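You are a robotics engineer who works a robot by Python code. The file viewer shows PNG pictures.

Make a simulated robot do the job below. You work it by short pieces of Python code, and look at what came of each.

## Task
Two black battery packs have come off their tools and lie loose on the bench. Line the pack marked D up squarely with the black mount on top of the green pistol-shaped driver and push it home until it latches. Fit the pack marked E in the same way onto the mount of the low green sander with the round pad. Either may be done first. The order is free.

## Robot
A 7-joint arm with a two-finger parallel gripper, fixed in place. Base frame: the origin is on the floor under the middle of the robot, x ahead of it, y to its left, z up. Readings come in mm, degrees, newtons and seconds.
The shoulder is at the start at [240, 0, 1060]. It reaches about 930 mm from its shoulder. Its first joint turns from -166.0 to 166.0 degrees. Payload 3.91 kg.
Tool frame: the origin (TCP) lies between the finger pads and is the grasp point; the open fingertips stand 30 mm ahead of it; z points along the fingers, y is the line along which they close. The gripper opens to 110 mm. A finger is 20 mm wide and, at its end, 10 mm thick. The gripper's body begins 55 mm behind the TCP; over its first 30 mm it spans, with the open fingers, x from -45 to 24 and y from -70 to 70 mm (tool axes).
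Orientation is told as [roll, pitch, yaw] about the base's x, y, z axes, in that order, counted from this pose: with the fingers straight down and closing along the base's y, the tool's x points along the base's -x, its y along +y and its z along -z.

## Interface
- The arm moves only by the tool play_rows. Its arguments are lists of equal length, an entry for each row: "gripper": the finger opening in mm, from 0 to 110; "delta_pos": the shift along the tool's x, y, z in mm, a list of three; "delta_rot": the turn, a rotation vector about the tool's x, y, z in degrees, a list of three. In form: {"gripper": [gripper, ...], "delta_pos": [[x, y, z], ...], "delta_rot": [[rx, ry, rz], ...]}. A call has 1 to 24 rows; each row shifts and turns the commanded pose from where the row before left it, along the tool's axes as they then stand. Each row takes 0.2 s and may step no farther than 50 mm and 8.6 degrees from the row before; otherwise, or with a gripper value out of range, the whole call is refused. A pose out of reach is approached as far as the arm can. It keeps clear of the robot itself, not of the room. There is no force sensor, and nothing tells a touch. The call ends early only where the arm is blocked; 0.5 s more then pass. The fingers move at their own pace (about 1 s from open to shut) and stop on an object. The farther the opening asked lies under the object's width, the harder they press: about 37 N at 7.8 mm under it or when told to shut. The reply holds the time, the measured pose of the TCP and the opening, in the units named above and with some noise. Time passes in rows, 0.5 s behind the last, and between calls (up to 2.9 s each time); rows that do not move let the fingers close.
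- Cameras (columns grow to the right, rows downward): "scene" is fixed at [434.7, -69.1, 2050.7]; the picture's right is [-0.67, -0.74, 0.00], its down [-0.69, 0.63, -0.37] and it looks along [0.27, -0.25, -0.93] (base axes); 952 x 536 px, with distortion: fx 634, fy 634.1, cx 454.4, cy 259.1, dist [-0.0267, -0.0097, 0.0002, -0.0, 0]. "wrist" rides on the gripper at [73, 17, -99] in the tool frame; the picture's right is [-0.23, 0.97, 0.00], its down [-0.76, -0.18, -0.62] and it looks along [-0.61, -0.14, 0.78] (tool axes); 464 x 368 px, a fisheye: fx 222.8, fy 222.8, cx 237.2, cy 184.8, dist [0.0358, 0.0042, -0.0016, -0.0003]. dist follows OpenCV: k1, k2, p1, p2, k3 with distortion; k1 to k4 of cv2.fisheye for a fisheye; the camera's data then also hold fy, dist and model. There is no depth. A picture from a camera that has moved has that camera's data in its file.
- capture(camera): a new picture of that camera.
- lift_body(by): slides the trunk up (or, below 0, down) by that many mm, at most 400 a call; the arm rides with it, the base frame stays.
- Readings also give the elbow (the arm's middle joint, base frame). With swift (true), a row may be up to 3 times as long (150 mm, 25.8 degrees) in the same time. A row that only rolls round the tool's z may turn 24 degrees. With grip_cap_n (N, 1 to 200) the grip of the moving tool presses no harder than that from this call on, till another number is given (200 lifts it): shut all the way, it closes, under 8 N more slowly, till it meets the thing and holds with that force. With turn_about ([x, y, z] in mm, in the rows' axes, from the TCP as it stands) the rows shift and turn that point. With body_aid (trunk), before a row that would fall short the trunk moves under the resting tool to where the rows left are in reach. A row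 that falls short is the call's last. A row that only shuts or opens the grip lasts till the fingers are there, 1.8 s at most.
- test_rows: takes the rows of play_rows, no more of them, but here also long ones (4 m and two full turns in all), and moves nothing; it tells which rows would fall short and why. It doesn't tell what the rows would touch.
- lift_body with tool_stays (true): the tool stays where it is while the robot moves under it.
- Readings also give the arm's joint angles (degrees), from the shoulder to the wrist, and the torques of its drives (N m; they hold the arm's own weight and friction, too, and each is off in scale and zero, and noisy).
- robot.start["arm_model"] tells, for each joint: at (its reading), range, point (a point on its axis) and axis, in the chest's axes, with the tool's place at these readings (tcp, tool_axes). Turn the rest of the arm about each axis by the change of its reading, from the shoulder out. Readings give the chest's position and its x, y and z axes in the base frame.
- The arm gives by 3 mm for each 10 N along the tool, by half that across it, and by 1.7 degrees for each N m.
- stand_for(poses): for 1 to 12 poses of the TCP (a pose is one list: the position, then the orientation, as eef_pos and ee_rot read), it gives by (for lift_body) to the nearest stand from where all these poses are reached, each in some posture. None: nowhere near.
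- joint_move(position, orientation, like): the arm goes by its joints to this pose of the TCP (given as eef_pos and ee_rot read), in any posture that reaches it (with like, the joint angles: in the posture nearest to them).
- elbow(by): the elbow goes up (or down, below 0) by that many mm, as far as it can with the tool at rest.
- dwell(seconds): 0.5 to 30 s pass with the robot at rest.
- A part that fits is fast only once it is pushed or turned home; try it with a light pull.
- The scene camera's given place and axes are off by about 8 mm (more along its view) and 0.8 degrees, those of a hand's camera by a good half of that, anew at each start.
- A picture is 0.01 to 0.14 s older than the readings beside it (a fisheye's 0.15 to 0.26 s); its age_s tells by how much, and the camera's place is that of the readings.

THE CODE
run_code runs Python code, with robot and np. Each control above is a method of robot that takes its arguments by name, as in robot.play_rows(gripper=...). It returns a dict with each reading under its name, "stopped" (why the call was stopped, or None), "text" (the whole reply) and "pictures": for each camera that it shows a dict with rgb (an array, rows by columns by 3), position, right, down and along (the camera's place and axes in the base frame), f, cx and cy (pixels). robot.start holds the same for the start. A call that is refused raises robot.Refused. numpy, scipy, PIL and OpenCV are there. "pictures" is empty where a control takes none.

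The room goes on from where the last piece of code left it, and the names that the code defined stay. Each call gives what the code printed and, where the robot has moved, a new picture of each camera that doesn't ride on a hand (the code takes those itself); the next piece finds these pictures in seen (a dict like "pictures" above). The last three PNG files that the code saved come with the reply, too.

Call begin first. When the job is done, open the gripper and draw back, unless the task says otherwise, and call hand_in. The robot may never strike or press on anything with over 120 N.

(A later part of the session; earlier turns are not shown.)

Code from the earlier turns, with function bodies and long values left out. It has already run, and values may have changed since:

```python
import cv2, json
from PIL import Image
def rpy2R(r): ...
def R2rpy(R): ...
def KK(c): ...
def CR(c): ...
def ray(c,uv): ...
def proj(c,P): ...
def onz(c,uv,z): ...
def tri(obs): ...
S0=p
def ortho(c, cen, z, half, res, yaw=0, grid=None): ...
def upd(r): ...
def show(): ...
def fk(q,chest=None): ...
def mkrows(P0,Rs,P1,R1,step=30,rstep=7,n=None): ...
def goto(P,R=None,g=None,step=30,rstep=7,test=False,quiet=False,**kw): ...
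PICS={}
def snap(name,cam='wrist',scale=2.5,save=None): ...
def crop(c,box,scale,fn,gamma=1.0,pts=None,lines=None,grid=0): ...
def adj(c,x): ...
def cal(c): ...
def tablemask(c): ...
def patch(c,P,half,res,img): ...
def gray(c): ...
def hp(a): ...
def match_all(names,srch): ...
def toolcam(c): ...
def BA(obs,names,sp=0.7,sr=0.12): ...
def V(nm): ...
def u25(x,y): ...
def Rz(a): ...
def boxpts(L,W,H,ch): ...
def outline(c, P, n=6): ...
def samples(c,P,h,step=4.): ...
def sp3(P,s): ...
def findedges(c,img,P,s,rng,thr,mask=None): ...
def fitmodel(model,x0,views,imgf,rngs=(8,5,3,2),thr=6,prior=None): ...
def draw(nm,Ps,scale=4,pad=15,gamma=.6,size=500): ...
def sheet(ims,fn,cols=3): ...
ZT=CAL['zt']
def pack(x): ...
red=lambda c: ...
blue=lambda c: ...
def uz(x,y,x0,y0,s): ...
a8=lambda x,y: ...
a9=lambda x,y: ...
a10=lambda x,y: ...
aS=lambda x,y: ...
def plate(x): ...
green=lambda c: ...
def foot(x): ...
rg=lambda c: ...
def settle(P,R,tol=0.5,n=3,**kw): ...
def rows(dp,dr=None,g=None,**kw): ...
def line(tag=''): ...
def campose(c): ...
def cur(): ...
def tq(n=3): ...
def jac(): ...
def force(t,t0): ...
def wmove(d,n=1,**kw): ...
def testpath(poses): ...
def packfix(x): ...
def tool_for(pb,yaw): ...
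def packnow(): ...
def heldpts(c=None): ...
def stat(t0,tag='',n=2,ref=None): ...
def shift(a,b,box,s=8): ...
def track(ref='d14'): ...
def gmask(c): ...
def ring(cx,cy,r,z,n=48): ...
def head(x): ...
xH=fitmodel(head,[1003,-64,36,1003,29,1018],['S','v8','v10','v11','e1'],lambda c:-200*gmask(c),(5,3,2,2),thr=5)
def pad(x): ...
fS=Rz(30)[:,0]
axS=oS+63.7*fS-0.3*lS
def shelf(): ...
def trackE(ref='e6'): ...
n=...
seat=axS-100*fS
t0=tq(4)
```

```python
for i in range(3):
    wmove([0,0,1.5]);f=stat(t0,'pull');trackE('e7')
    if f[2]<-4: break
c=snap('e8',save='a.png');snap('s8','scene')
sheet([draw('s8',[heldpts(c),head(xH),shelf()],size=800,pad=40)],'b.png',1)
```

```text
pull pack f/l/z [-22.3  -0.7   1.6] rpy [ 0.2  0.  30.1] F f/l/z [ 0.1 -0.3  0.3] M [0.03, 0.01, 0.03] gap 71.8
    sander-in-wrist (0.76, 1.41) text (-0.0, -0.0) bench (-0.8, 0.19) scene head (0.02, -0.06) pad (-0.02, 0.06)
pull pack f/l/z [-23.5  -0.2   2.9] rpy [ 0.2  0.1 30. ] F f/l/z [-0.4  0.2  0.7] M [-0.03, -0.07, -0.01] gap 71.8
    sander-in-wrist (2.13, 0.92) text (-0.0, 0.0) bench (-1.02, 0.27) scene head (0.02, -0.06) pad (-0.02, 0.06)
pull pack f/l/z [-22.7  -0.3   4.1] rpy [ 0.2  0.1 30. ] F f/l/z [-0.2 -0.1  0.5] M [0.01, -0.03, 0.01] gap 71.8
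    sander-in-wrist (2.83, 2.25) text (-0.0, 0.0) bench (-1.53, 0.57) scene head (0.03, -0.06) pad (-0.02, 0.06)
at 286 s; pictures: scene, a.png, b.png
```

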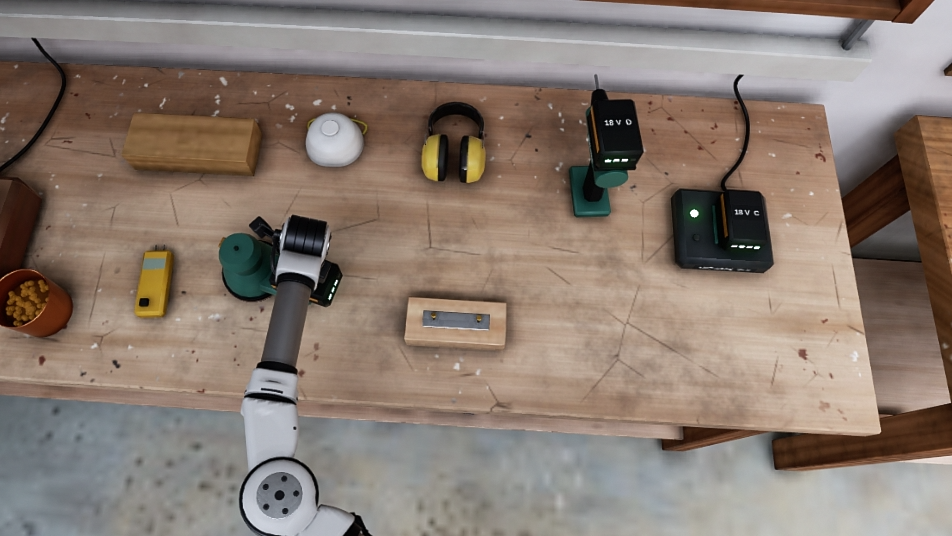

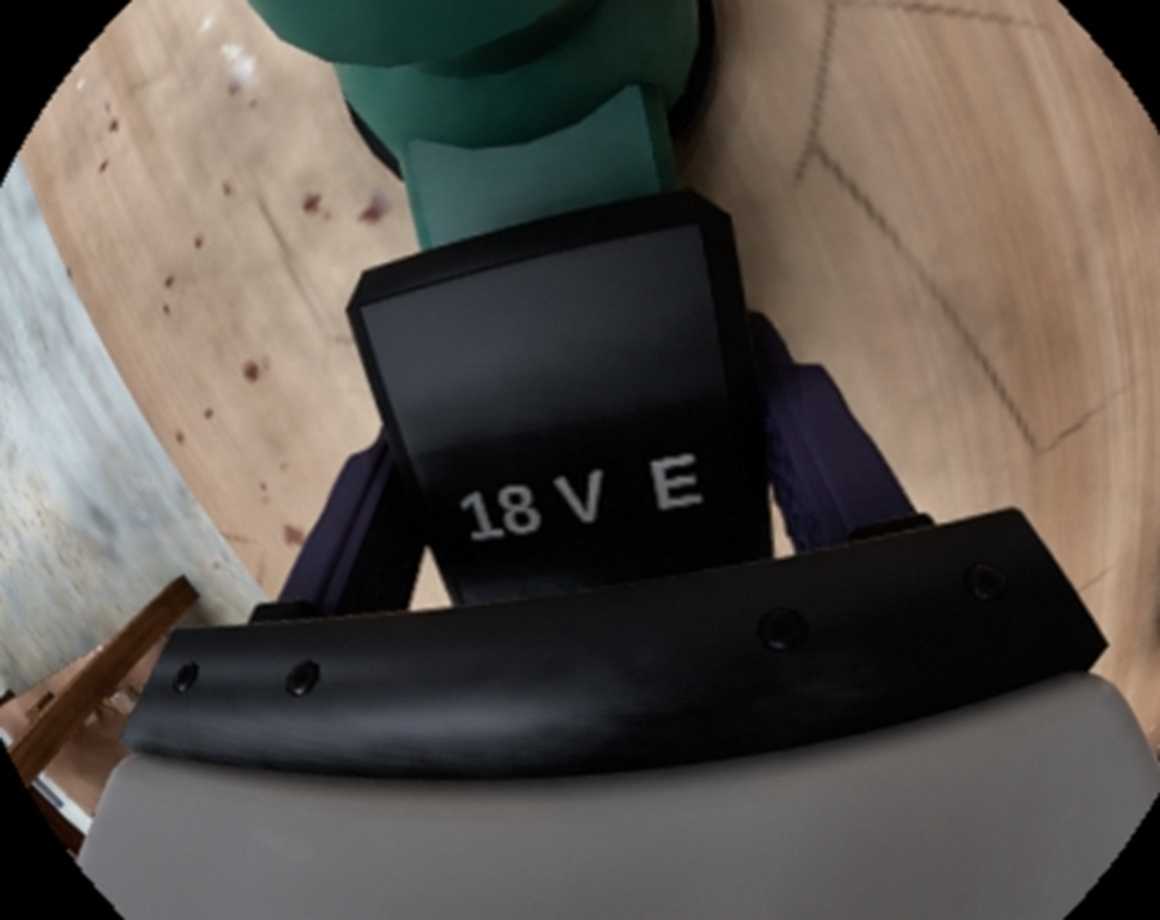

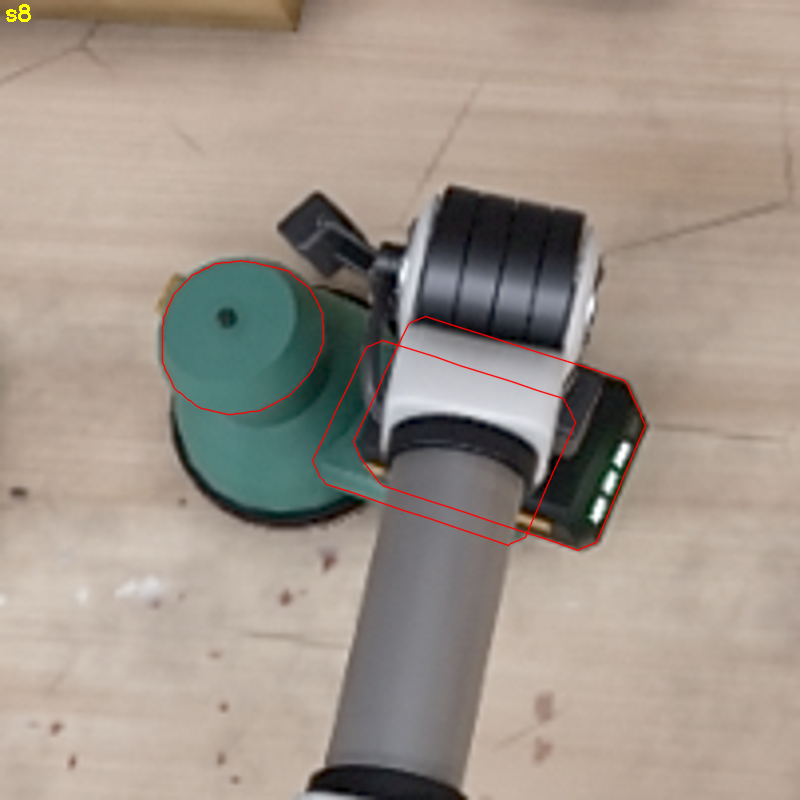

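```python
o=ortho(V('e8'),(950,-94.7),943.0,60,.15,yaw=30);o=(255*(o/255.)**.6).astype(np.uint8)
cv2.line(o,(400,0),(400,800),(255,0,0),1)
for k in range(-50,51,10): 
    v=int(400-k/.15);cv2.line(o,(392,v),(408,v),(255,255,0),1);cv2.putText(o,str(k),(412,v+4),0,.4,(255,255,0));cv2.line(o,(v,392),(v,408),(255,255,0),1)
Image.fromarray(o).save('a.png')
wmove([0,0,-4],2);f=stat(t0,'down')
wmove(14*fS,7);f=stat(t0,'fwd');trackE()
t0=t0
for i in range(12):
    wmove(1.5*fS);f=stat(t0,str(i));trackE()
    if f[:3]@fS<-4.5 or abs(f[2])>6: break
```

```text
down pack f/l/z [-23.4  -0.1   0.3] rpy [ 0.2  0.1 30.1] F f/l/z [-0.1  0.1  0.5] M [-0.04, -0.03, -0.01] gap 71.8
fwd pack f/l/z [-9.4  0.1  1. ] rpy [ 0.2  0.  30.1] F f/l/z [-0.   0.   0.1] M [0.01, -0.01, -0.02] gap 71.8
    sander-in-wrist (4, -14, 'edge') text (-0.0, 0.0) bench (-2.83, -12.1) scene head (-0.0, 0.02) pad (-0.01, 0.07)
0 pack f/l/z [-8.4  0.2  0.6] rpy [ 0.2  0.1 30.1] F f/l/z [-0.2  0.2  0.1] M [-0.03, -0.03, -0.01] gap 71.8
    sander-in-wrist (1, -14, 'edge') text (0.0, -0.0) bench (-2.42, -10.22) scene head (-0.0, 0.04) pad (-0.01, 0.07)
1 pack f/l/z [-6.5  0.2  0.6] rpy [ 0.2  0.1 30. ] F f/l/z [ 0.1 -0.1 -0.1] M [0.01, 0.01, -0.01] gap 71.8
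    sander-in-wrist (-6, -14, 'edge') text (-0.0, 0.01) bench (-1.95, -8.32) scene head (-0.02, 0.08) pad (-0.01, 0.06)
2 pack f/l/z [-5.4  1.   0.7] rpy [ 0.2  0.1 30.1] F f/l/z [ 0.2 -0.4 -0.1] M [0.09, 0.01, 0.04] gap 71.8
    sander-in-wrist (-8, -14, 'edge') text (-0.01, 0.0) bench (-2.06, -7.19) scene head (-0.03, 0.08) pad (-0.01, 0.06)
3 pack f/l/z [-3.  -0.2  0.7] rpy [ 0.2  0.1 30. ] F f/l/z [ 0.1 -0.3 -0.5] M [0.02, -0.02, 0.02] gap 71.8
    sander-in-wrist (-8.23, -9.61) text (-0.0, 0.0) bench (-2.03, -4.95) scene head (-0.11, 0.11) pad (-0.02, 0.06)
4 pack f/l/z [-1.5 -0.2  1.3] rpy [ 0.2  0.1 30. ] F f/l/z [ 0.1 -0.4 -0.4] M [0.05, 0.0, 0.03] gap 71.8
    sander-in-wrist (-5.91, -6.02) text (-0.01, 0.0) bench (-1.61, -3.44) scene head (-0.14, 0.12) pad (-0.02, 0.06)
5 pack f/l/z [-0.7 -0.4  0.2] rpy [ 0.2  0.1 30. ] F f/l/z [-0.  -0.4 -0.2] M [0.05, -0.04, 0.02] gap 71.8
    sander-in-wrist (-5.07, -1.93) text (-0.01, 0.01) bench (-1.43, -1.5) scene head (-0.15, 0.18) pad (-0.01, 0.05)
6 pack f/l/z [0.9 0.2 0.7] rpy [ 0.2  0.1 30. ] F f/l/z [-0.5 -0.4  0.4] M [0.03, 0.04, 0.02] gap 71.8
    sander-in-wrist (-2.92, 1.29) text (-0.01, 0.01) bench (-1.3, -0.17) scene head (-0.18, 0.2) pad (-0.02, 0.06)
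7 pack f/l/z [ 1.3 -0.8  1.5] rpy [ 0.2  0.2 30. ] F f/l/z [-2.8 -0.6  1.4] M [0.03, 0.02, 0.02] gap 71.8
    sander-in-wrist (-3.27, 3.33) text (-0.01, 0.01) bench (-2.41, 0.14) scene head (-0.17, 0.22) pad (-0.02, 0.08)
8 pack f/l/z [2.3 0.  1.4] rpy [ 0.2  0.1 30. ] F f/l/z [-3.7 -0.3  2.1] M [0.05, 0.04, 0.05] gap 71.8
    sander-in-wrist (-1.73, 5.1) text (-0.01, -0.0) bench (-2.48, 0.96) scene head (-0.18, 0.2) pad (-0.02, 0.05)
9 pack f/l/z [ 2.7 -0.4  2.1] rpy [ 0.2  0.2 30. ] F f/l/z [-5.9 -0.1  3.1] M [0.09, 0.12, 0.03] gap 71.8
    sander-in-wrist (-1.4, 6.38) text (-0.01, 0.0) bench (-2.75, 0.79) scene head (-0.19, 0.22) pad (-0.01, 0.06)
at 306 s; pictures: scene, a.png
```

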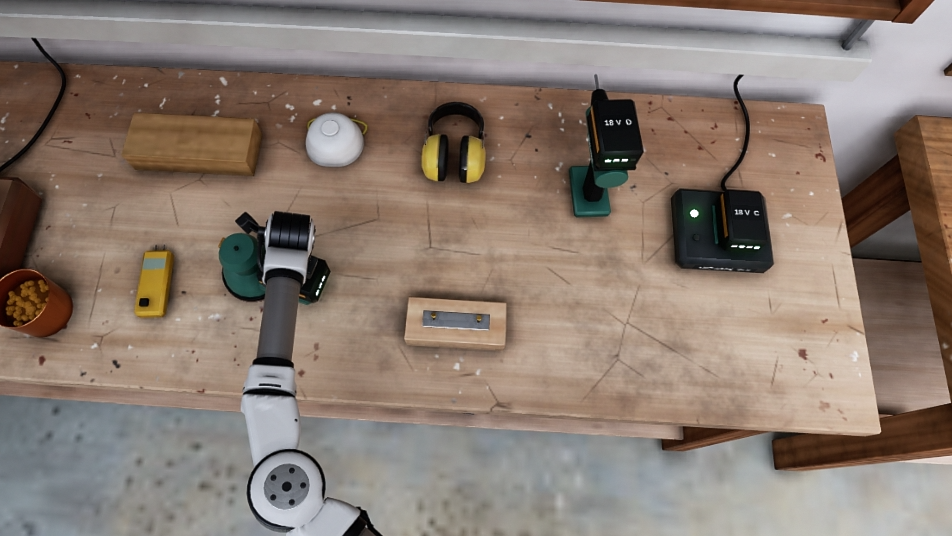

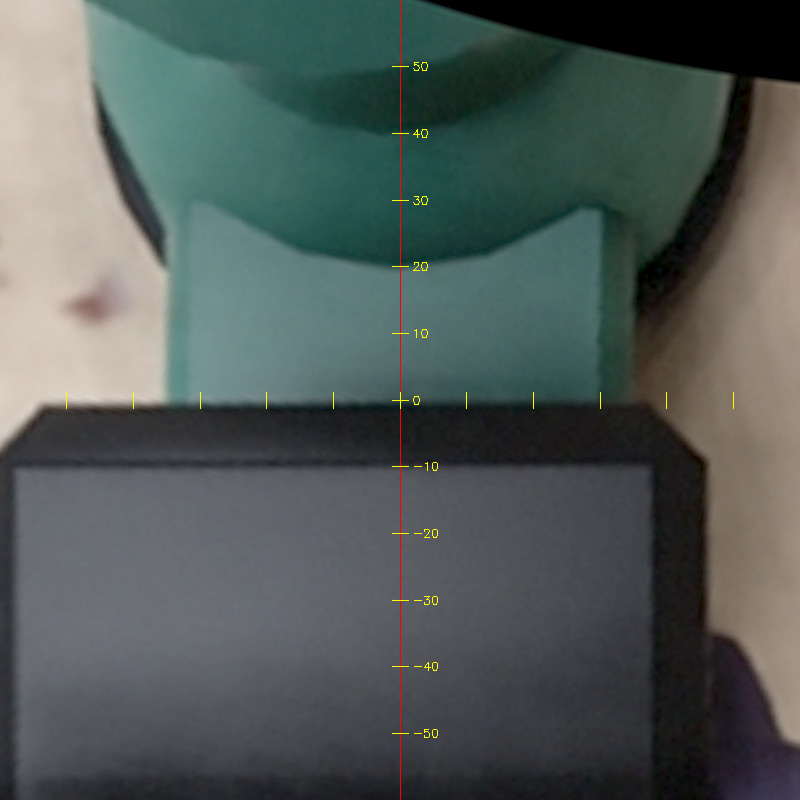

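```python
wmove(-7.0*fS,4);f=stat(t0,'back');trackE()
n=0
for i in range(14):
    wmove([0,0,-2]);n+=1;f=stat(t0,'push');trackE()
    s=shift(S0,PICS['tmps'],(216,228,246,262))
    if f[2]>30 or np.hypot(s[0],s[1])>2: break
print(n)
```

```text
back pack f/l/z [-1.1  0.2  1.4] rpy [ 0.2  0.1 30.1] F f/l/z [ 0.2 -0.5  0.1] M [0.08, 0.04, 0.01] gap 71.8
    sander-in-wrist (-5.1, -4.13) text (-0.01, -0.0) bench (-1.77, -2.68) scene head (-0.12, 0.09) pad (-0.01, 0.06)
push pack f/l/z [-2.  -0.7 -0.2] rpy [ 0.1 -0.1 30.1] F f/l/z [ 0.6 -0.3  2.3] M [-0.01, -0.04, 0.03] gap 71.8
    sander-in-wrist (-7.84, -6.07) text (-0.01, 0.01) bench (-2.15, -3.08) scene head (-0.13, 0.13) pad (-0.02, 0.07)
push pack f/l/z [-1.6  0.1 -0.2] rpy [ 0.1 -0.1 30.1] F f/l/z [ 0.1 -0.   7.9] M [-0.16, -0.17, -0.03] gap 71.8
    sander-in-wrist (-7.1, -6.83) text (-0.01, 0.01) bench (-1.86, -3.55) scene head (-0.13, 0.1) pad (-0.04, 0.08)
push pack f/l/z [-2.3 -0.5 -0.8] rpy [ 0.1 -0.  30.1] F f/l/z [ 0.5 -0.3  9.6] M [0.03, -0.02, 0.02] gap 71.8
    sander-in-wrist (-7.09, -6.86) text (-0.0, 0.01) bench (-1.64, -3.48) scene head (-0.1, 0.12) pad (-0.02, 0.12)
push pack f/l/z [-2.1 -0.4 -0.8] rpy [ 0.1 -0.1 30.1] F f/l/z [ 0.3  0.1 13.3] M [-0.03, -0.02, 0.0] gap 71.8
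    sander-in-wrist (-7.18, -6.85) text (-0.01, 0.01) bench (-1.67, -3.41) scene head (-0.08, 0.16) pad (-0.03, 0.12)
push pack f/l/z [-1.6 -0.3 -0.6] rpy [ 0.1 -0.2 30.2] F f/l/z [ 0.2  0.1 16.1] M [0.05, -0.07, 0.03] gap 71.8
    sander-in-wrist (-7.02, -6.88) text (-0.01, 0.0) bench (-1.74, -3.36) scene head (-0.0, 0.16) pad (-0.04, 0.1)
push pack f/l/z [-1.9 -0.7 -0.7] rpy [ 0.1 -0.4 30.1] F f/l/z [-0.3  0.4 19.5] M [0.04, -0.12, 0.07] gap 71.8
    sander-in-wrist (-7.26, -6.81) text (-0.01, 0.0) bench (-1.85, -3.28) scene head (0.12, 0.16) pad (-0.05, 0.09)
push pack f/l/z [-1.7 -0.7 -1.2] rpy [ 0.1 -0.6 30.1] F f/l/z [-0.7  0.7 23.1] M [0.07, -0.13, 0.05] gap 71.8
    sander-in-wrist (-7.06, -6.83) text (-0.01, -0.0) bench (-1.91, -3.16) scene head (0.29, 0.22) pad (-0.04, 0.09)
push pack f/l/z [-1.8 -1.2 -1.1] rpy [ 0.  -0.7 30.1] F f/l/z [-2.6  0.9 26.3] M [0.07, -0.22, 0.04] gap 71.8
    sander-in-wrist (-7.21, -6.74) text (-0.01, -0.0) bench (-1.96, -3.16) scene head (0.32, 0.21) pad (-0.05, 0.09)
push pack f/l/z [-2.1 -1.3 -1.5] rpy [ 0.1 -0.8 30.1] F f/l/z [-2.8  1.  27.9] M [0.06, -0.21, 0.04] gap 71.8
    sander-in-wrist (-7.29, -6.62) text (-0.02, -0.01) bench (-2.01, -3.12) scene head (0.42, 0.23) pad (-0.03, 0.07)
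push pack f/l/z [-2.1 -1.2 -2.5] rpy [ 0.1 -0.9 30.2] F f/l/z [-3.   0.9 31.1] M [0.16, -0.24, 0.07] gap 71.8
    sander-in-wrist (-6.95, -6.4) text (-0.02, -0.02) bench (-2.11, -2.94) scene head (0.65, 0.08) pad (-0.03, 0.07)
10
at 322 s; pictures: scene
```

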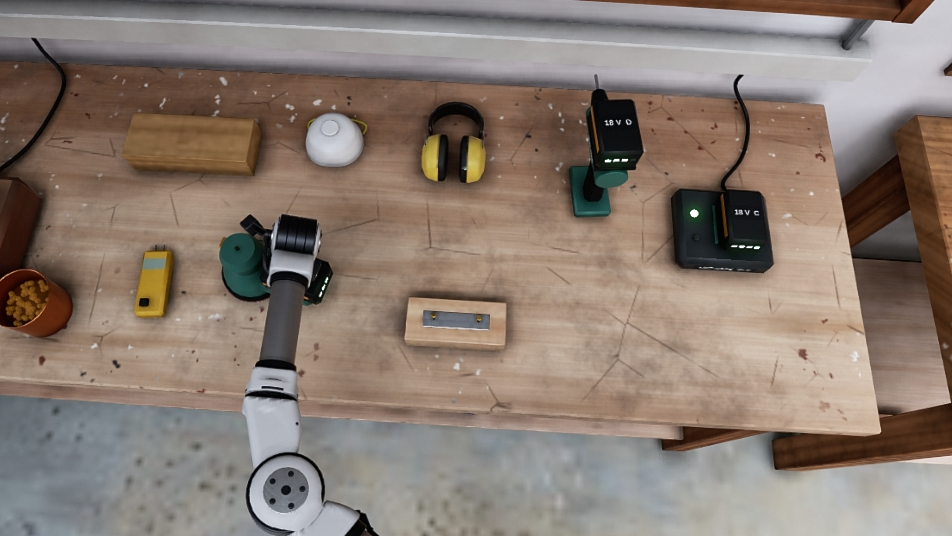

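```python
wmove([0,0,16],8);f=stat(t0,'unload');trackE()
for i in range(6):
    wmove([0,0,1.5]);f=stat(t0,'pull');trackE()
    if f[2]<-5 or packnow()[0][2]>seat[2]+3.5: break
```

```text
unload pack f/l/z [-1.3 -0.7 -0. ] rpy [ 0.  -0.  30.1] F f/l/z [ 0.6 -0.2  7.7] M [0.0, 0.05, -0.01] gap 71.8
    sander-in-wrist (-7.02, -6.36) text (-0.01, -0.01) bench (-1.9, -3.24) scene head (-0.11, 0.1) pad (-0.03, 0.05)
pull pack f/l/z [-1.6 -0.9 -0.1] rpy [ 0.1 -0.  30.1] F f/l/z [-0.2 -0.   3.8] M [-0.13, -0.13, 0.04] gap 71.8
    sander-in-wrist (-7.33, -6.09) text (-0.01, -0.01) bench (-2.05, -3.17) scene head (-0.11, 0.12) pad (-0.01, 0.04)
pull pack f/l/z [-1.6 -0.  -0.2] rpy [ 0.1 -0.  30.1] F f/l/z [-0.9  0.5  1.7] M [-0.12, -0.08, -0.06] gap 71.8
    sander-in-wrist (-5.82, -6.36) text (-0.02, -0.02) bench (-1.22, -3.06) scene head (-0.12, 0.1) pad (-0.02, 0.05)
pull pack f/l/z [-1.7  0.4  1.4] rpy [ 0.2  0.  30. ] F f/l/z [ 0.1 -0.   0.1] M [0.01, 0.02, -0.0] gap 71.8
    sander-in-wrist (-3.91, -4.21) text (-0.01, -0.02) bench (-1.86, -2.61) scene head (-0.13, 0.14) pad (-0.01, 0.04)
pull pack f/l/z [-1.   0.4  2.4] rpy [ 0.3 -0.  30. ] F f/l/z [ 0.  -0.3 -0.2] M [0.03, 0.0, 0.02] gap 71.8
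    sander-in-wrist (-1.78, -2.43) text (-0.02, -0.02) bench (-2.45, -1.73) scene head (-0.13, 0.14) pad (-0.02, 0.04)
pull pack f/l/z [ 0.1 -0.2  4.1] rpy [ 0.2 -0.  30. ] F f/l/z [-0.1 -0.1  0.2] M [0.03, -0.01, 0.04] gap 71.8
    sander-in-wrist (-0.41, -0.71) text (-0.02, -0.02) bench (-2.98, -1.16) scene head (-0.1, 0.14) pad (-0.01, 0.05)
at 332 s; pictures: scene
```

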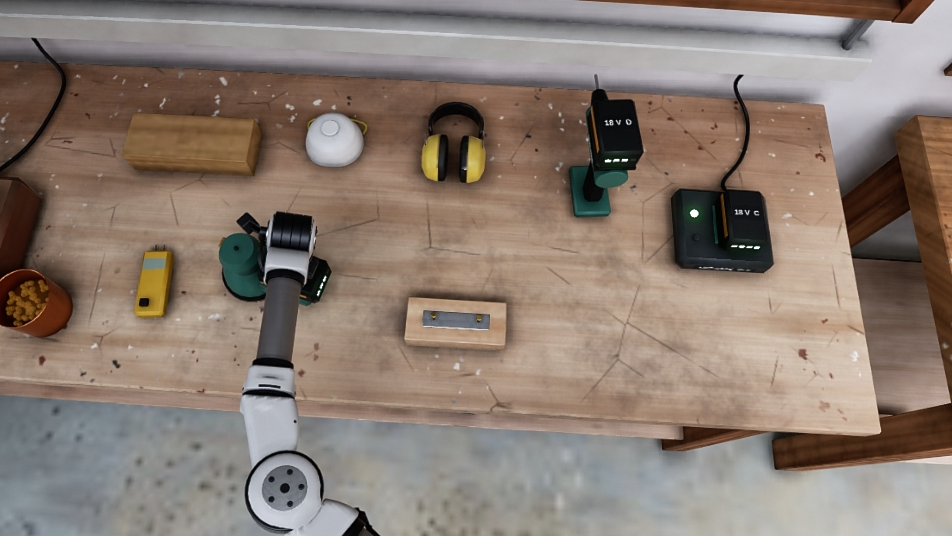

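```python
goto(*tool_for(seat-4*fS+[0,0,8],30),step=4)
goto(*tool_for(seat-4*fS+[0,0,90],30),step=12)
for yw,P in [(30,[800,-170,1035]),(335,[765,-160,1035]),(280,[770,-155,1035]),(225,[776,-144,1035])]:
    r=goto(*tool_for(P,yw),step=20,rstep=6)
cE=np.array([776,-144,ZT]);seat=cE
goto(*tool_for(cE+[0,0,12],225),step=12);t0=tq(2)
goto(*tool_for(cE+[0,0,3],225),step=3)
for i in range(6):
    wmove([0,0,-1.2]);f=stat(t0,str(i))
    if f[2]>2.5: break
snap('e9',save='a.png');
```

```text
at [ 921.9 -111.8  987.3] [0.4, 15.5, -149.9] err [-0.5 -0.6  0.3] 0.35 q [-18.9, 99.2, 101.0, 63.7, 91.8, 79.8, -75.3] elb [589.4, 80.3, 1213.9] gap 71.8
at [ 921.4 -110.4 1069. ] [-0.2, 15.3, -150.0] err [-1.   0.7 -0. ] 0.25 q [-18.1, 105.0, 97.6, 60.4, 87.8, 86.2, -71.8] elb [582.6, 75.8, 1248.7] gap 71.8
at [ 808.1 -166.  1071.1] [0.0, 14.9, -149.9] err [1.  0.  0.6] 0.31 q [-24.7, 109.5, 94.4, 88.1, 85.4, 87.1, -92.9] elb [566.9, 108.6, 1280.0] gap 71.8
at [ 771.9 -163.4 1072. ] [0.1, 15.7, 155.0] err [-0.4  0.2  1.5] 0.42 q [-35.7, 104.6, 86.0, 100.8, 85.2, 79.2, -41.6] elb [539.4, 174.7, 1255.3] gap 71.8
at [ 771.8 -163.3 1071.4] [0.3, 15.3, 100.2] err [ 0.5 -0.3  0.9] 0.23 q [-35.3, 97.2, 81.0, 93.3, 76.5, 84.2, 20.6] elb [551.3, 176.5, 1210.1] gap 71.8
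at [ 769.3 -149.8 1070. ] [0.4, 15.3, 44.8] err [-0.9 -0.2 -0.5] 0.32 q [-29.8, 94.2, 78.8, 82.1, 71.9, 99.5, 79.2] elb [568.3, 147.8, 1190.5] gap 71.8
at [ 769.6 -149.3  945.5] [-0.2, 15.4, 44.8] err [-0.6  0.4 -0.5] 0.32 q [-31.4, 84.9, 86.9, 85.0, 80.2, 90.2, 81.4] elb [566.2, 157.0, 1130.0] gap 71.8
at [ 771.5 -151.3  937.3] [0.4, 15.0, 45.0] err [ 1.4 -1.7  0.3] 0.42 q [-30.7, 84.6, 87.7, 84.2, 80.8, 89.9, 81.5] elb [567.4, 151.2, 1127.6] gap 71.8
0 pack f/l/z [ 1.3 -1.6  2.3] rpy [  -0.1    0.2 -135. ] F f/l/z [0.  0.1 2.6] M [-0.13, 0.12, 0.01] gap 71.8
at 350 s; pictures: scene, a.png
```

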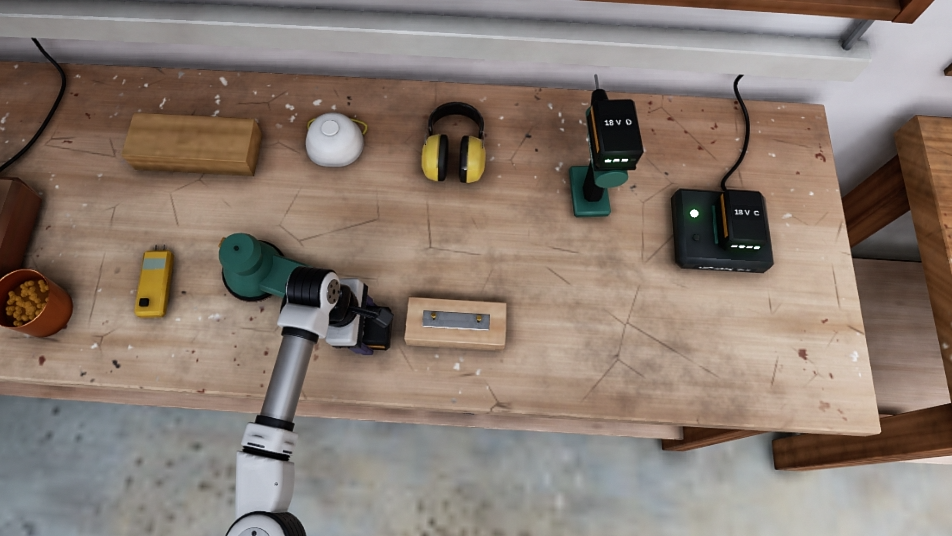

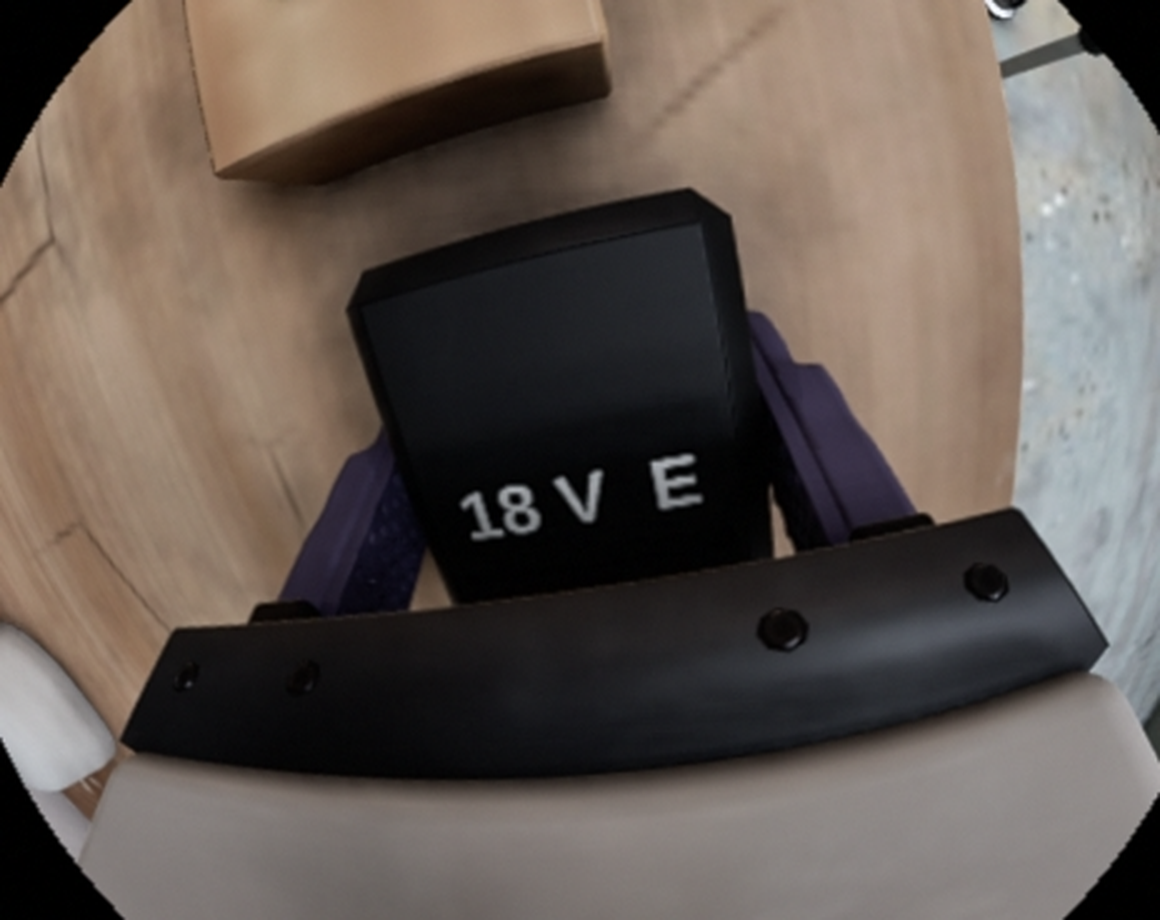

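```python
wmove([0,0,-0.8]);f=stat(t0,'down')
pE=packnow()[0]
rows([[0,0,0]],g=90);rows([[0,0,0]],g=110);upd(robot.dwell(seconds=0.5))
p,R=cur();goto(p+[0,0,115],[0,15,45],step=15)
for yw in (105,165,225): goto([775,-148,1050],[0,15,yw],rstep=7.5)
fE=Rz(45)[:,0];gE=np.r_[pE[:2],ZT]+8*fE+[0,0,36]
goto(gE+[0,0,60],[0,15,225],step=15)
upd(robot.dwell(seconds=0.5));snap('e10',save='b.png')
xe=fitmodel(packfix,[pE[0],pE[1],45,0],['e10'],red,(5,3,2),thr=4)
sheet([draw('e10',[packfix(xe)],size=700)],'a.png',1)
```

```text
down pack f/l/z [ 1.3 -1.6  2.3] rpy [  -0.1    0.2 -135. ] F f/l/z [-0.1  0.5  2.8] M [-0.2, 0.1, 0.04] gap 71.8
at [ 772.2 -150.7 1049.9] [0.2, 15.0, 45.0] err [ 0.8 -0.6 -1.1] 0.26 q [-29.8, 93.0, 80.4, 82.3, 73.1, 97.8, 79.8] elb [567.6, 148.1, 1182.2] gap 109.9
at [ 774.6 -147.4 1049.2] [-0.5, 15.1, 105.4] err [-0.4  0.6 -0.8] 0.68 q [-37.8, 95.9, 82.2, 95.9, 79.6, 82.3, 15.8] elb [544.0, 190.0, 1196.2] gap 109.9
at [ 775.1 -148.2 1049.3] [0.0, 15.0, 165.0] err [ 0.1 -0.2 -0.7] 0.05 q [-36.3, 104.0, 88.1, 101.6, 87.7, 79.6, -51.6] elb [540.9, 179.7, 1245.0] gap 109.9
at [ 775.2 -148.3 1050.5] [-0.1, 14.7, -135.2] err [ 0.2 -0.3  0.5] 0.39 q [-27.8, 107.8, 93.6, 94.8, 86.1, 90.5, -111.1] elb [559.0, 127.5, 1272.1] gap 109.9
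at [ 783.5 -138.8  994.9] [0.0, 15.1, -135.3] err [-0.1  0.3  0.3] 0.23 q [-28.0, 103.9, 98.2, 95.5, 90.9, 86.2, -111.9] elb [565.0, 133.6, 1241.5] gap 109.9
[778.0, -144.0, 45.0, 0.8] med 0.01 [121]
at 364 s; pictures: scene, b.png, a.png
```

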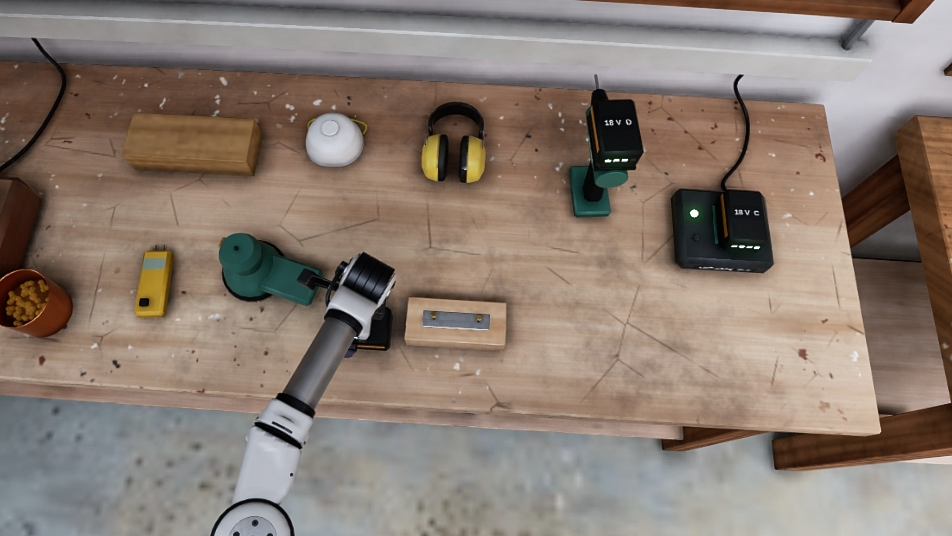

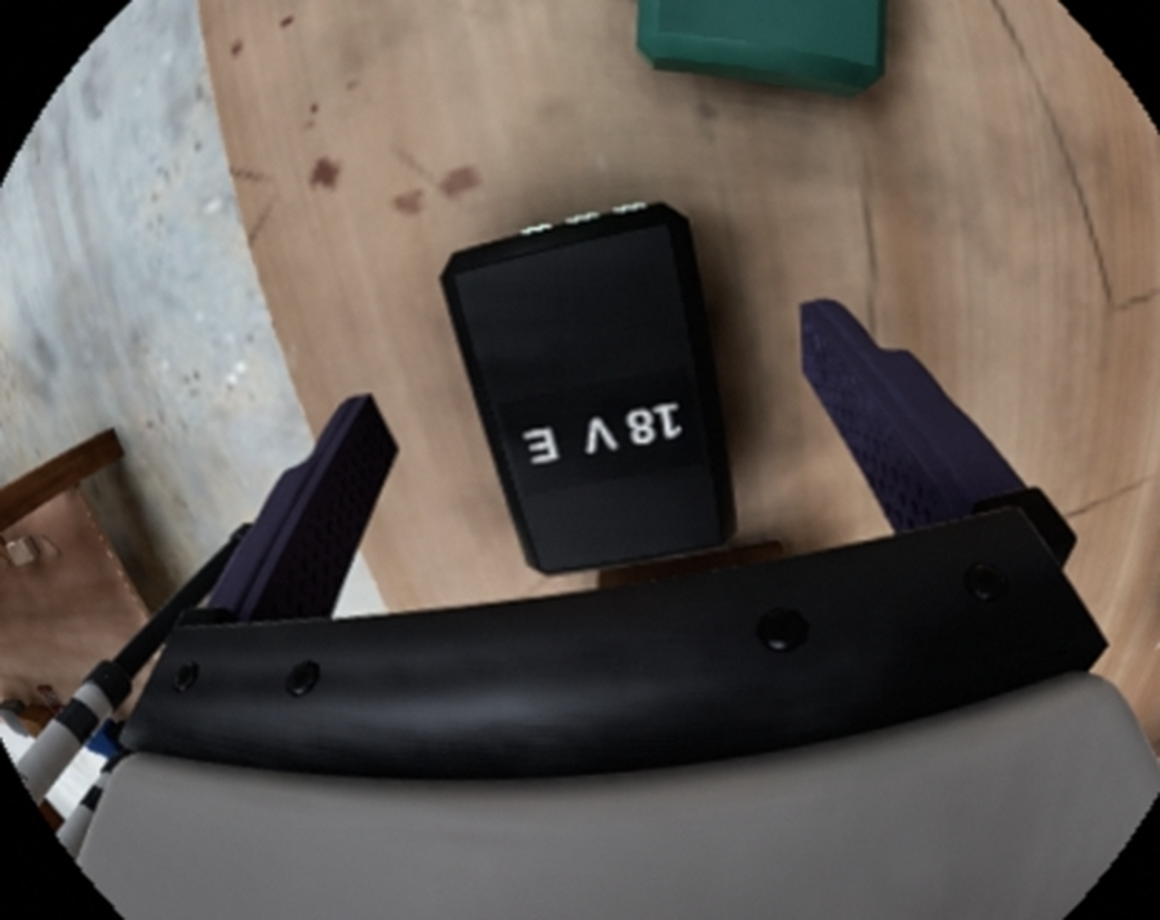

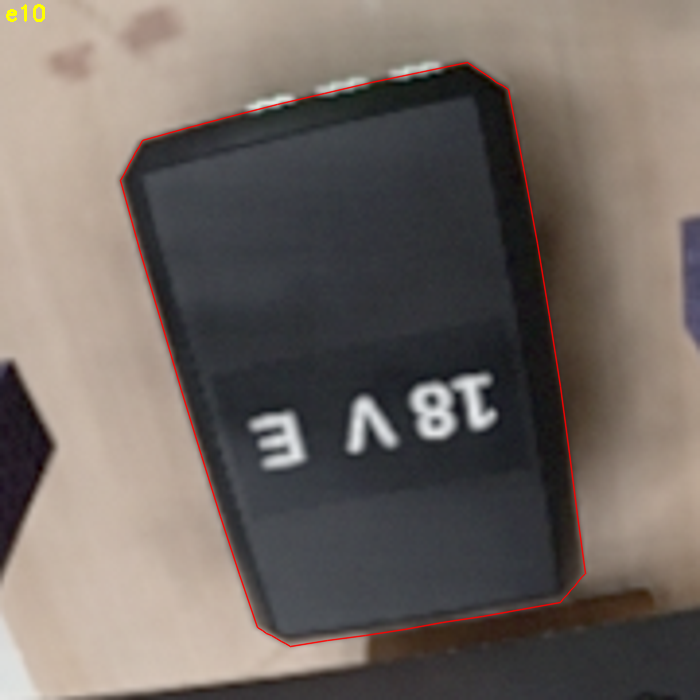

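```python
oE=[0,15,225];gE=np.array([778,-144.3,ZT])+8*fE+[0,0,36]
goto(gE+[0,0,15],oE,step=12);t0=tq(2)
goto(gE+[0,0,0.8],oE,step=5);print(force(tq(2),t0))
rows([[0,0,0]],g=0);upd(robot.dwell(seconds=0.5));line('closed')
snap('e11');pg,Rg=cur();pc=campose(PICS['e11'])[0];print(pg,pc,R2rpy(Rg))
xe=fitmodel(packfix,[778,-144.3,45,0],['e11'],red,(6,4,3,2),thr=4)
HP=Rg.T@(np.array([xe[0],xe[1],ZT+0.7])-pc);HR=Rg.T@Rz(45);print(HP)
goto(pg+[0,0,135],oE,step=15)
seat=axS-100*fS
goto(*tool_for(seat-2*fS+[0,0,88],30),step=15,rstep=5)
upd(robot.dwell(seconds=0.5));print(packnow())
c=snap('e12');snap('s12','scene')
sheet([draw('e12',[heldpts(c),head(xH),shelf()],size=800,pad=40),draw('s12',[heldpts(c),head(xH),shelf()],size=800,pad=40)],'a.png',2)
```

```text
at [ 782.6 -139.3  949.5] [0.0, 15.2, -135.3] err [-1.  -0.6  0. ] 0.33 q [-27.2, 100.7, 101.9, 95.7, 94.5, 83.2, -113.5] elb [572.0, 133.4, 1218.9] gap 109.9
at [ 782.6 -139.7  935.7] [0.0, 15.2, -134.7] err [-1.1 -1.1  0.4] 0.36 q [-26.8, 99.6, 103.0, 95.4, 95.5, 82.4, -114.4] elb [573.8, 130.3, 1211.9] gap 109.9
[ 0.2  0.   0.3 -0.   0.   0. ]
closed 369.9 [783.3, -139.0, 933.5] [0.0, 15.2, -134.7] [-26.8, 99.5, 103.0, 95.3, 95.6, 82.4, -114.4] [ 784.1 -138.6  933.6] [-0.35, 17.12, -9.59, 0.25, 0.27, -0.38, 0.14] 71.7
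[ 783.2 -139.2  934.3] [ 783.6 -141.9  934.2] [  -0.1   15.2 -134.7]
[779.0, -146.3, 45.2, 1.1] med 0.02 [95]
[-15.3  -0.2  32.1]
at [ 784.2 -138.2 1071.3] [0.0, 14.7, -135.3] err [1.  1.1 1.9] 0.42 q [-28.5, 109.4, 92.7, 92.8, 84.7, 91.2, -108.2] elb [553.2, 132.4, 1277.2] gap 71.7
at [ 922.8 -111.4 1064.8] [0.3, 15.1, -149.4] err [ 0.3 -0.3 -1.7] 0.45 q [-18.0, 103.9, 96.3, 60.1, 89.2, 86.6, -72.5] elb [581.8, 76.6, 1241.7] gap 71.7
(array([ 917. , -114.8, 1029.7]), array([-0.3,  0. , 30.2]))
at 375 s; pictures: scene, a.png
```

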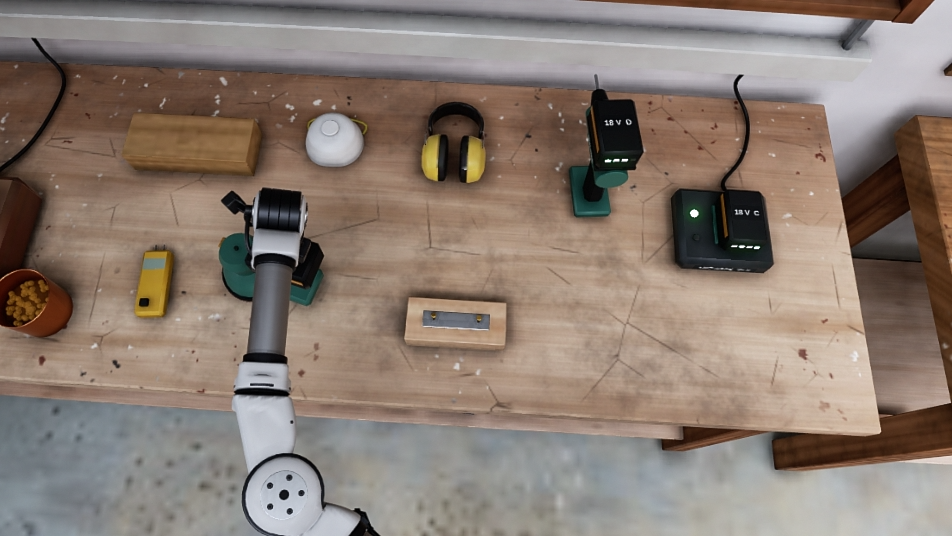

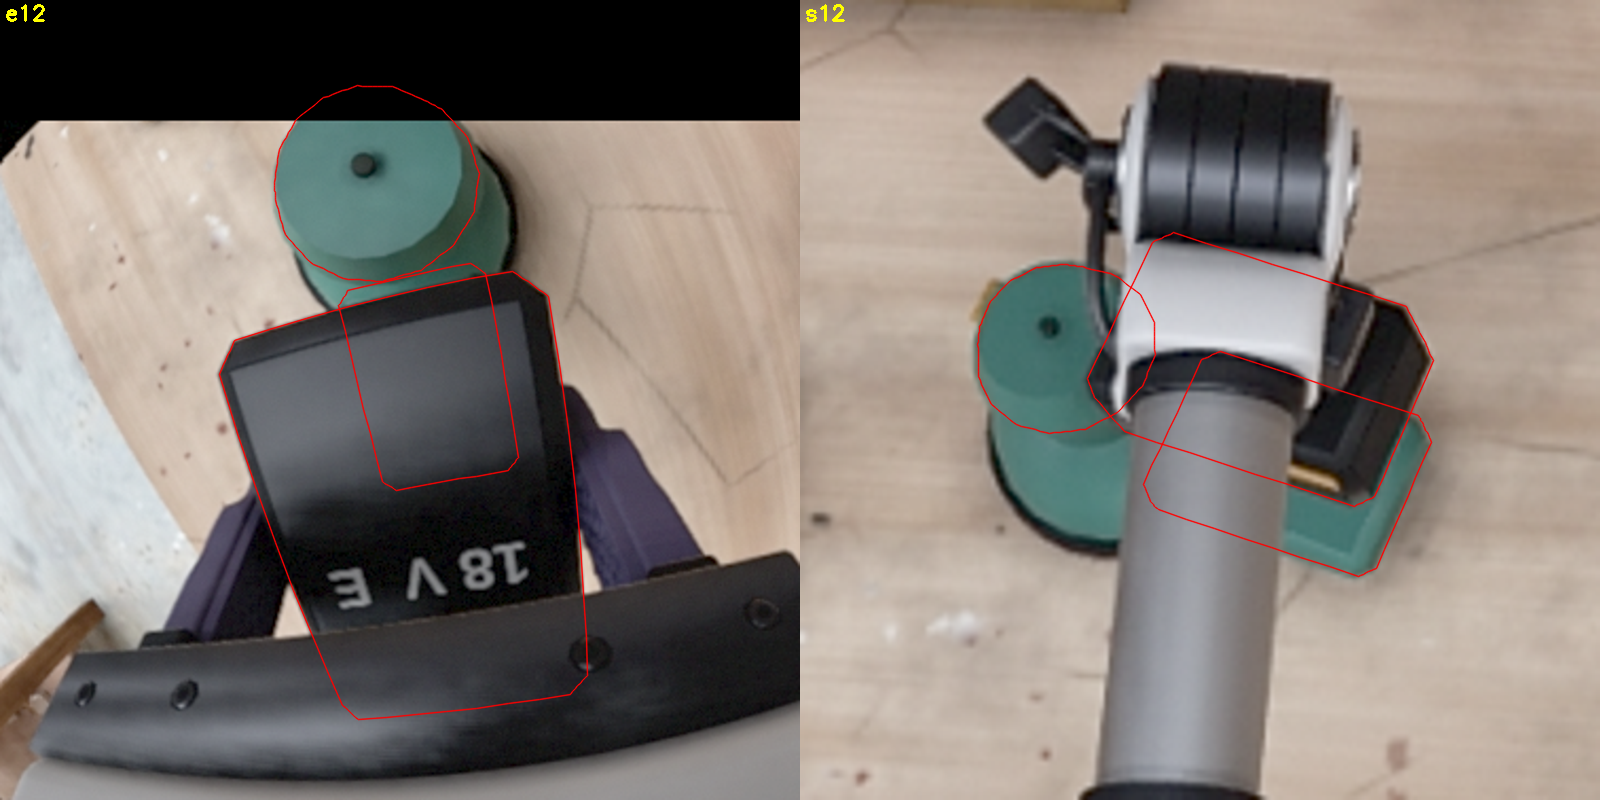

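```python
goto(*tool_for(seat-1.5*fS+[0,0,40],30),step=8)
goto(*tool_for(seat-1.5*fS+[0,0,9],30),step=6);t0=tq(4);stat(t0,'free');snap('e13')
for i in range(14):
    wmove([0,0,-1.2]);f=stat(t0,str(i));trackE('e13');snap('e13')
    if f[2]>8 or np.hypot(f[0],f[1])>6: break
```

```text
at [ 923.7 -109.5 1019. ] [-0.3, 15.1, -149.8] err [0.7 1.3 0.5] 0.23 q [-18.4, 100.7, 98.4, 61.5, 91.1, 83.6, -73.4] elb [587.0, 78.9, 1219.5] gap 71.7
at [ 921.6 -110.6  986.8] [-0.3, 15.1, -149.8] err [-1.4  0.2 -0.7] 0.29 q [-18.6, 98.5, 99.9, 62.8, 92.6, 81.3, -74.8] elb [591.5, 80.0, 1208.0] gap 71.7
free pack f/l/z [-2.8  0.7  8.8] rpy [ 0.2  0.1 29.9] F f/l/z [-0.1  0.3  0.4] M [-0.05, 0.01, -0.02] gap 71.7
0 pack f/l/z [-2.4  0.8  7.7] rpy [ 0.3  0.1 29.9] F f/l/z [-0.1  0.1  0.3] M [-0.03, -0.0, -0.01] gap 71.7
    sander-in-wrist (-0.41, 1.01) text (0.01, -0.0) bench (0.16, 0.24) scene head (-0.05, 0.07) pad (-0.01, 0.04)
1 pack f/l/z [-2.5  0.8  6.6] rpy [ 0.2  0.1 29.9] F f/l/z [-0.4  0.8  0.1] M [-0.17, -0.07, -0.02] gap 71.7
    sander-in-wrist (-1.25, -0.56) text (0.02, 0.01) bench (0.75, -0.09) scene head (-0.07, 0.07) pad (-0.01, 0.04)
2 pack f/l/z [-1.9  0.5  6.9] rpy [ 0.2  0.  29.9] F f/l/z [-0.1  0.  -0.2] M [-0.01, -0.04, -0.01] gap 71.7
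    sander-in-wrist (-0.45, 1.06) text (0.01, 0.01) bench (0.13, 0.31) scene head (-0.08, 0.07) pad (-0.01, 0.04)
3 pack f/l/z [-2.4  0.8  3.6] rpy [ 0.2  0.1 29.9] F f/l/z [ 0.  -0.1 -0. ] M [0.0, -0.01, 0.04] gap 71.7
    sander-in-wrist (-2.3, -2.14) text (0.0, -0.02) bench (1.51, -0.67) scene head (-0.11, 0.07) pad (-0.01, 0.04)
4 pack f/l/z [-3.   0.5  3.2] rpy [ 0.2  0.1 29.9] F f/l/z [-0.1  0.2  0.4] M [-0.05, -0.01, 0.0] gap 71.7
    sander-in-wrist (-1.75, -1.35) text (0.0, 0.01) bench (-0.35, -0.61) scene head (-0.07, 0.06) pad (-0.02, 0.04)
5 pack f/l/z [-2.5  0.7  2. ] rpy [ 0.2  0.  29.8] F f/l/z [0.1 0.4 0.7] M [-0.05, -0.05, 0.01] gap 71.7
    sander-in-wrist (-0.23, -1.01) text (0.0, 0.0) bench (1.51, 0.26) scene head (-0.08, 0.11) pad (-0.01, 0.03)
6 pack f/l/z [-2.2  0.6  1.5] rpy [ 0.1  0.1 29.8] F f/l/z [-0.2 -0.2  1.8] M [-0.04, -0.05, 0.03] gap 71.7
    sander-in-wrist (-0.01, 0.87) text (-0.0, 0.0) bench (-0.42, 0.35) scene head (-0.07, 0.11) pad (-0.02, 0.04)
7 pack f/l/z [-2.1  0.3  1.5] rpy [-0.   0.  29.8] F f/l/z [-0.  -0.   4.2] M [-0.06, 0.05, 0.03] gap 71.7
    sander-in-wrist (-0.47, 0.41) text (0.0, 0.01) bench (-0.37, 0.44) scene head (-0.1, 0.12) pad (-0.01, 0.03)
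8 pack f/l/z [-1.9  0.4  0.9] rpy [-0.   0.  29.8] F f/l/z [0.4 0.1 8.3] M [-0.04, 0.03, -0.03] gap 71.7
    sander-in-wrist (-0.03, 0.03) text (-0.0, -0.0) bench (-0.05, 0.02) scene head (-0.08, 0.13) pad (-0.03, 0.08)
at 395 s; pictures: scene
```

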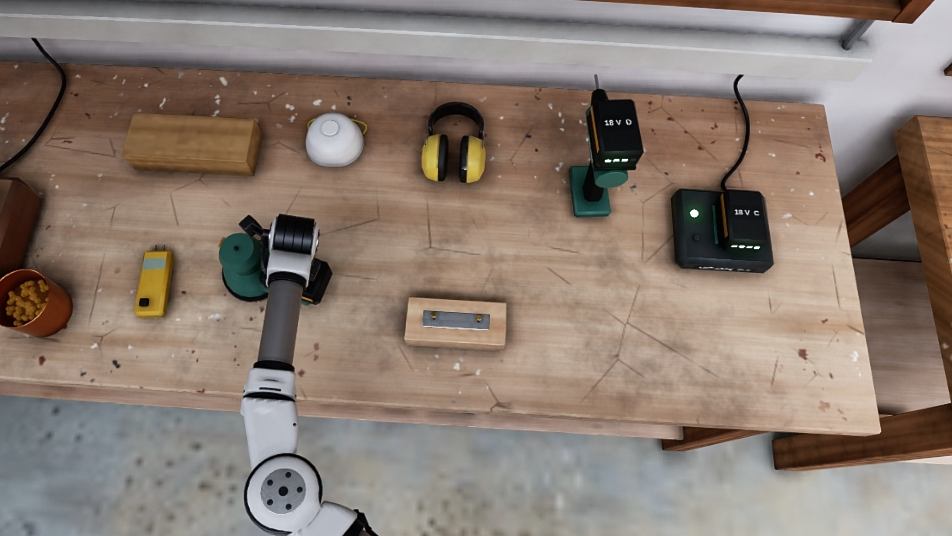

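```python
n=0
for i in range(7):
    wmove([0,0,-2]);n+=1;f=stat(t0,'push');trackE('e13')
    if f[2]>24: break
wmove([0,0,2*n],n);f=stat(t0,'unload');trackE('e13')
for i in range(8):
    wmove([0,0,1.5]);f=stat(t0,'pull');trackE('e13')
    if f[2]<-5 or packnow()[0][2]>seat[2]+4.5: break
```

```text
push pack f/l/z [-1.7  0.3  0.9] rpy [-0.1 -0.  29.9] F f/l/z [ 0.2  0.3 11.7] M [-0.03, 0.02, -0.04] gap 71.7
    sander-in-wrist (0.02, -0.02) text (0.01, 0.01) bench (-0.05, 0.03) scene head (-0.02, 0.15) pad (-0.02, 0.09)
push pack f/l/z [-1.7  0.2  0.5] rpy [-0.  -0.1 29.8] F f/l/z [-0.   0.5 14.9] M [-0.04, -0.07, -0.05] gap 71.7
    sander-in-wrist (0.04, -0.03) text (0.01, 0.01) bench (-0.08, 0.08) scene head (0.04, 0.2) pad (-0.02, 0.09)
push pack f/l/z [-2.6 -0.   0.4] rpy [ 0.  -0.1 30.1] F f/l/z [-2.5  1.9 16.7] M [-0.06, -0.03, 0.1] gap 71.7
    sander-in-wrist (-0.08, 0.06) text (0.01, 0.02) bench (-0.08, 0.64) scene head (0.03, 0.16) pad (-0.02, 0.09)
push pack f/l/z [-2.4  0.2  0.3] rpy [-0.  -0.3 29.9] F f/l/z [-1.8  0.8 19.6] M [0.07, -0.04, 0.03] gap 71.7
    sander-in-wrist (-0.07, 0.11) text (0.01, 0.02) bench (-0.27, 0.32) scene head (0.07, 0.21) pad (-0.02, 0.08)
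push pack f/l/z [-1.6  0.4 -0.5] rpy [-0.1 -0.6 29.9] F f/l/z [-2.1  0.5 23.2] M [0.06, -0.18, -0.01] gap 71.7
    sander-in-wrist (-0.12, 0.2) text (0.02, 0.01) bench (-0.26, 0.31) scene head (0.23, 0.24) pad (-0.03, 0.07)
push pack f/l/z [-1.8  0.3 -1. ] rpy [-0.1 -0.7 29.9] F f/l/z [-2.7  0.6 26.1] M [0.05, -0.24, -0.01] gap 71.7
    sander-in-wrist (-0.14, 0.23) text (0.02, 0.01) bench (-0.32, 0.47) scene head (0.44, 0.29) pad (-0.03, 0.08)
unload pack f/l/z [-3.2  0.5  0.7] rpy [-0.   0.  29.9] F f/l/z [2.6 0.4 7.3] M [-0.06, 0.05, -0.0] gap 71.7
    sander-in-wrist (-0.94, -1.59) text (0.02, 0.01) bench (-0.17, -0.42) scene head (-0.04, 0.13) pad (-0.03, 0.09)
pull pack f/l/z [-3.7  0.7  0.9] rpy [-0.   0.  29.9] F f/l/z [0.1 0.5 4.7] M [-0.18, -0.16, 0.0] gap 71.7
    sander-in-wrist (-2.37, -3.73) text (0.02, 0.01) bench (-0.93, -1.87) scene head (-0.08, 0.11) pad (-0.02, 0.06)
pull pack f/l/z [-2.5  1.8  1.6] rpy [-0.  -0.  29.9] F f/l/z [0.1 0.2 0.1] M [-0.01, 0.03, 0.01] gap 71.7
    sander-in-wrist (1.17, -1.21) text (0.02, 0.02) bench (0.53, -0.05) scene head (-0.11, 0.17) pad (-0.0, 0.04)
pull pack f/l/z [-2.2  0.9  3.7] rpy [-0.1 -0.  29.8] F f/l/z [-0.2  0.3  0.2] M [-0.03, -0.03, -0.02] gap 71.7
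    sander-in-wrist (1.5, -1.19) text (0.01, 0.0) bench (-0.56, -0.45) scene head (-0.12, 0.1) pad (-0.0, 0.03)
pull pack f/l/z [-1.9  0.8  4.5] rpy [-0.  -0.1 29.9] F f/l/z [-0.2  0.5  0.3] M [-0.07, -0.0, -0.0] gap 71.7
    sander-in-wrist (3.4, 1.62) text (0.01, 0.01) bench (-1.4, 0.86) scene head (-0.12, 0.11) pad (-0.0, 0.04)
at 412 s; pictures: scene
```

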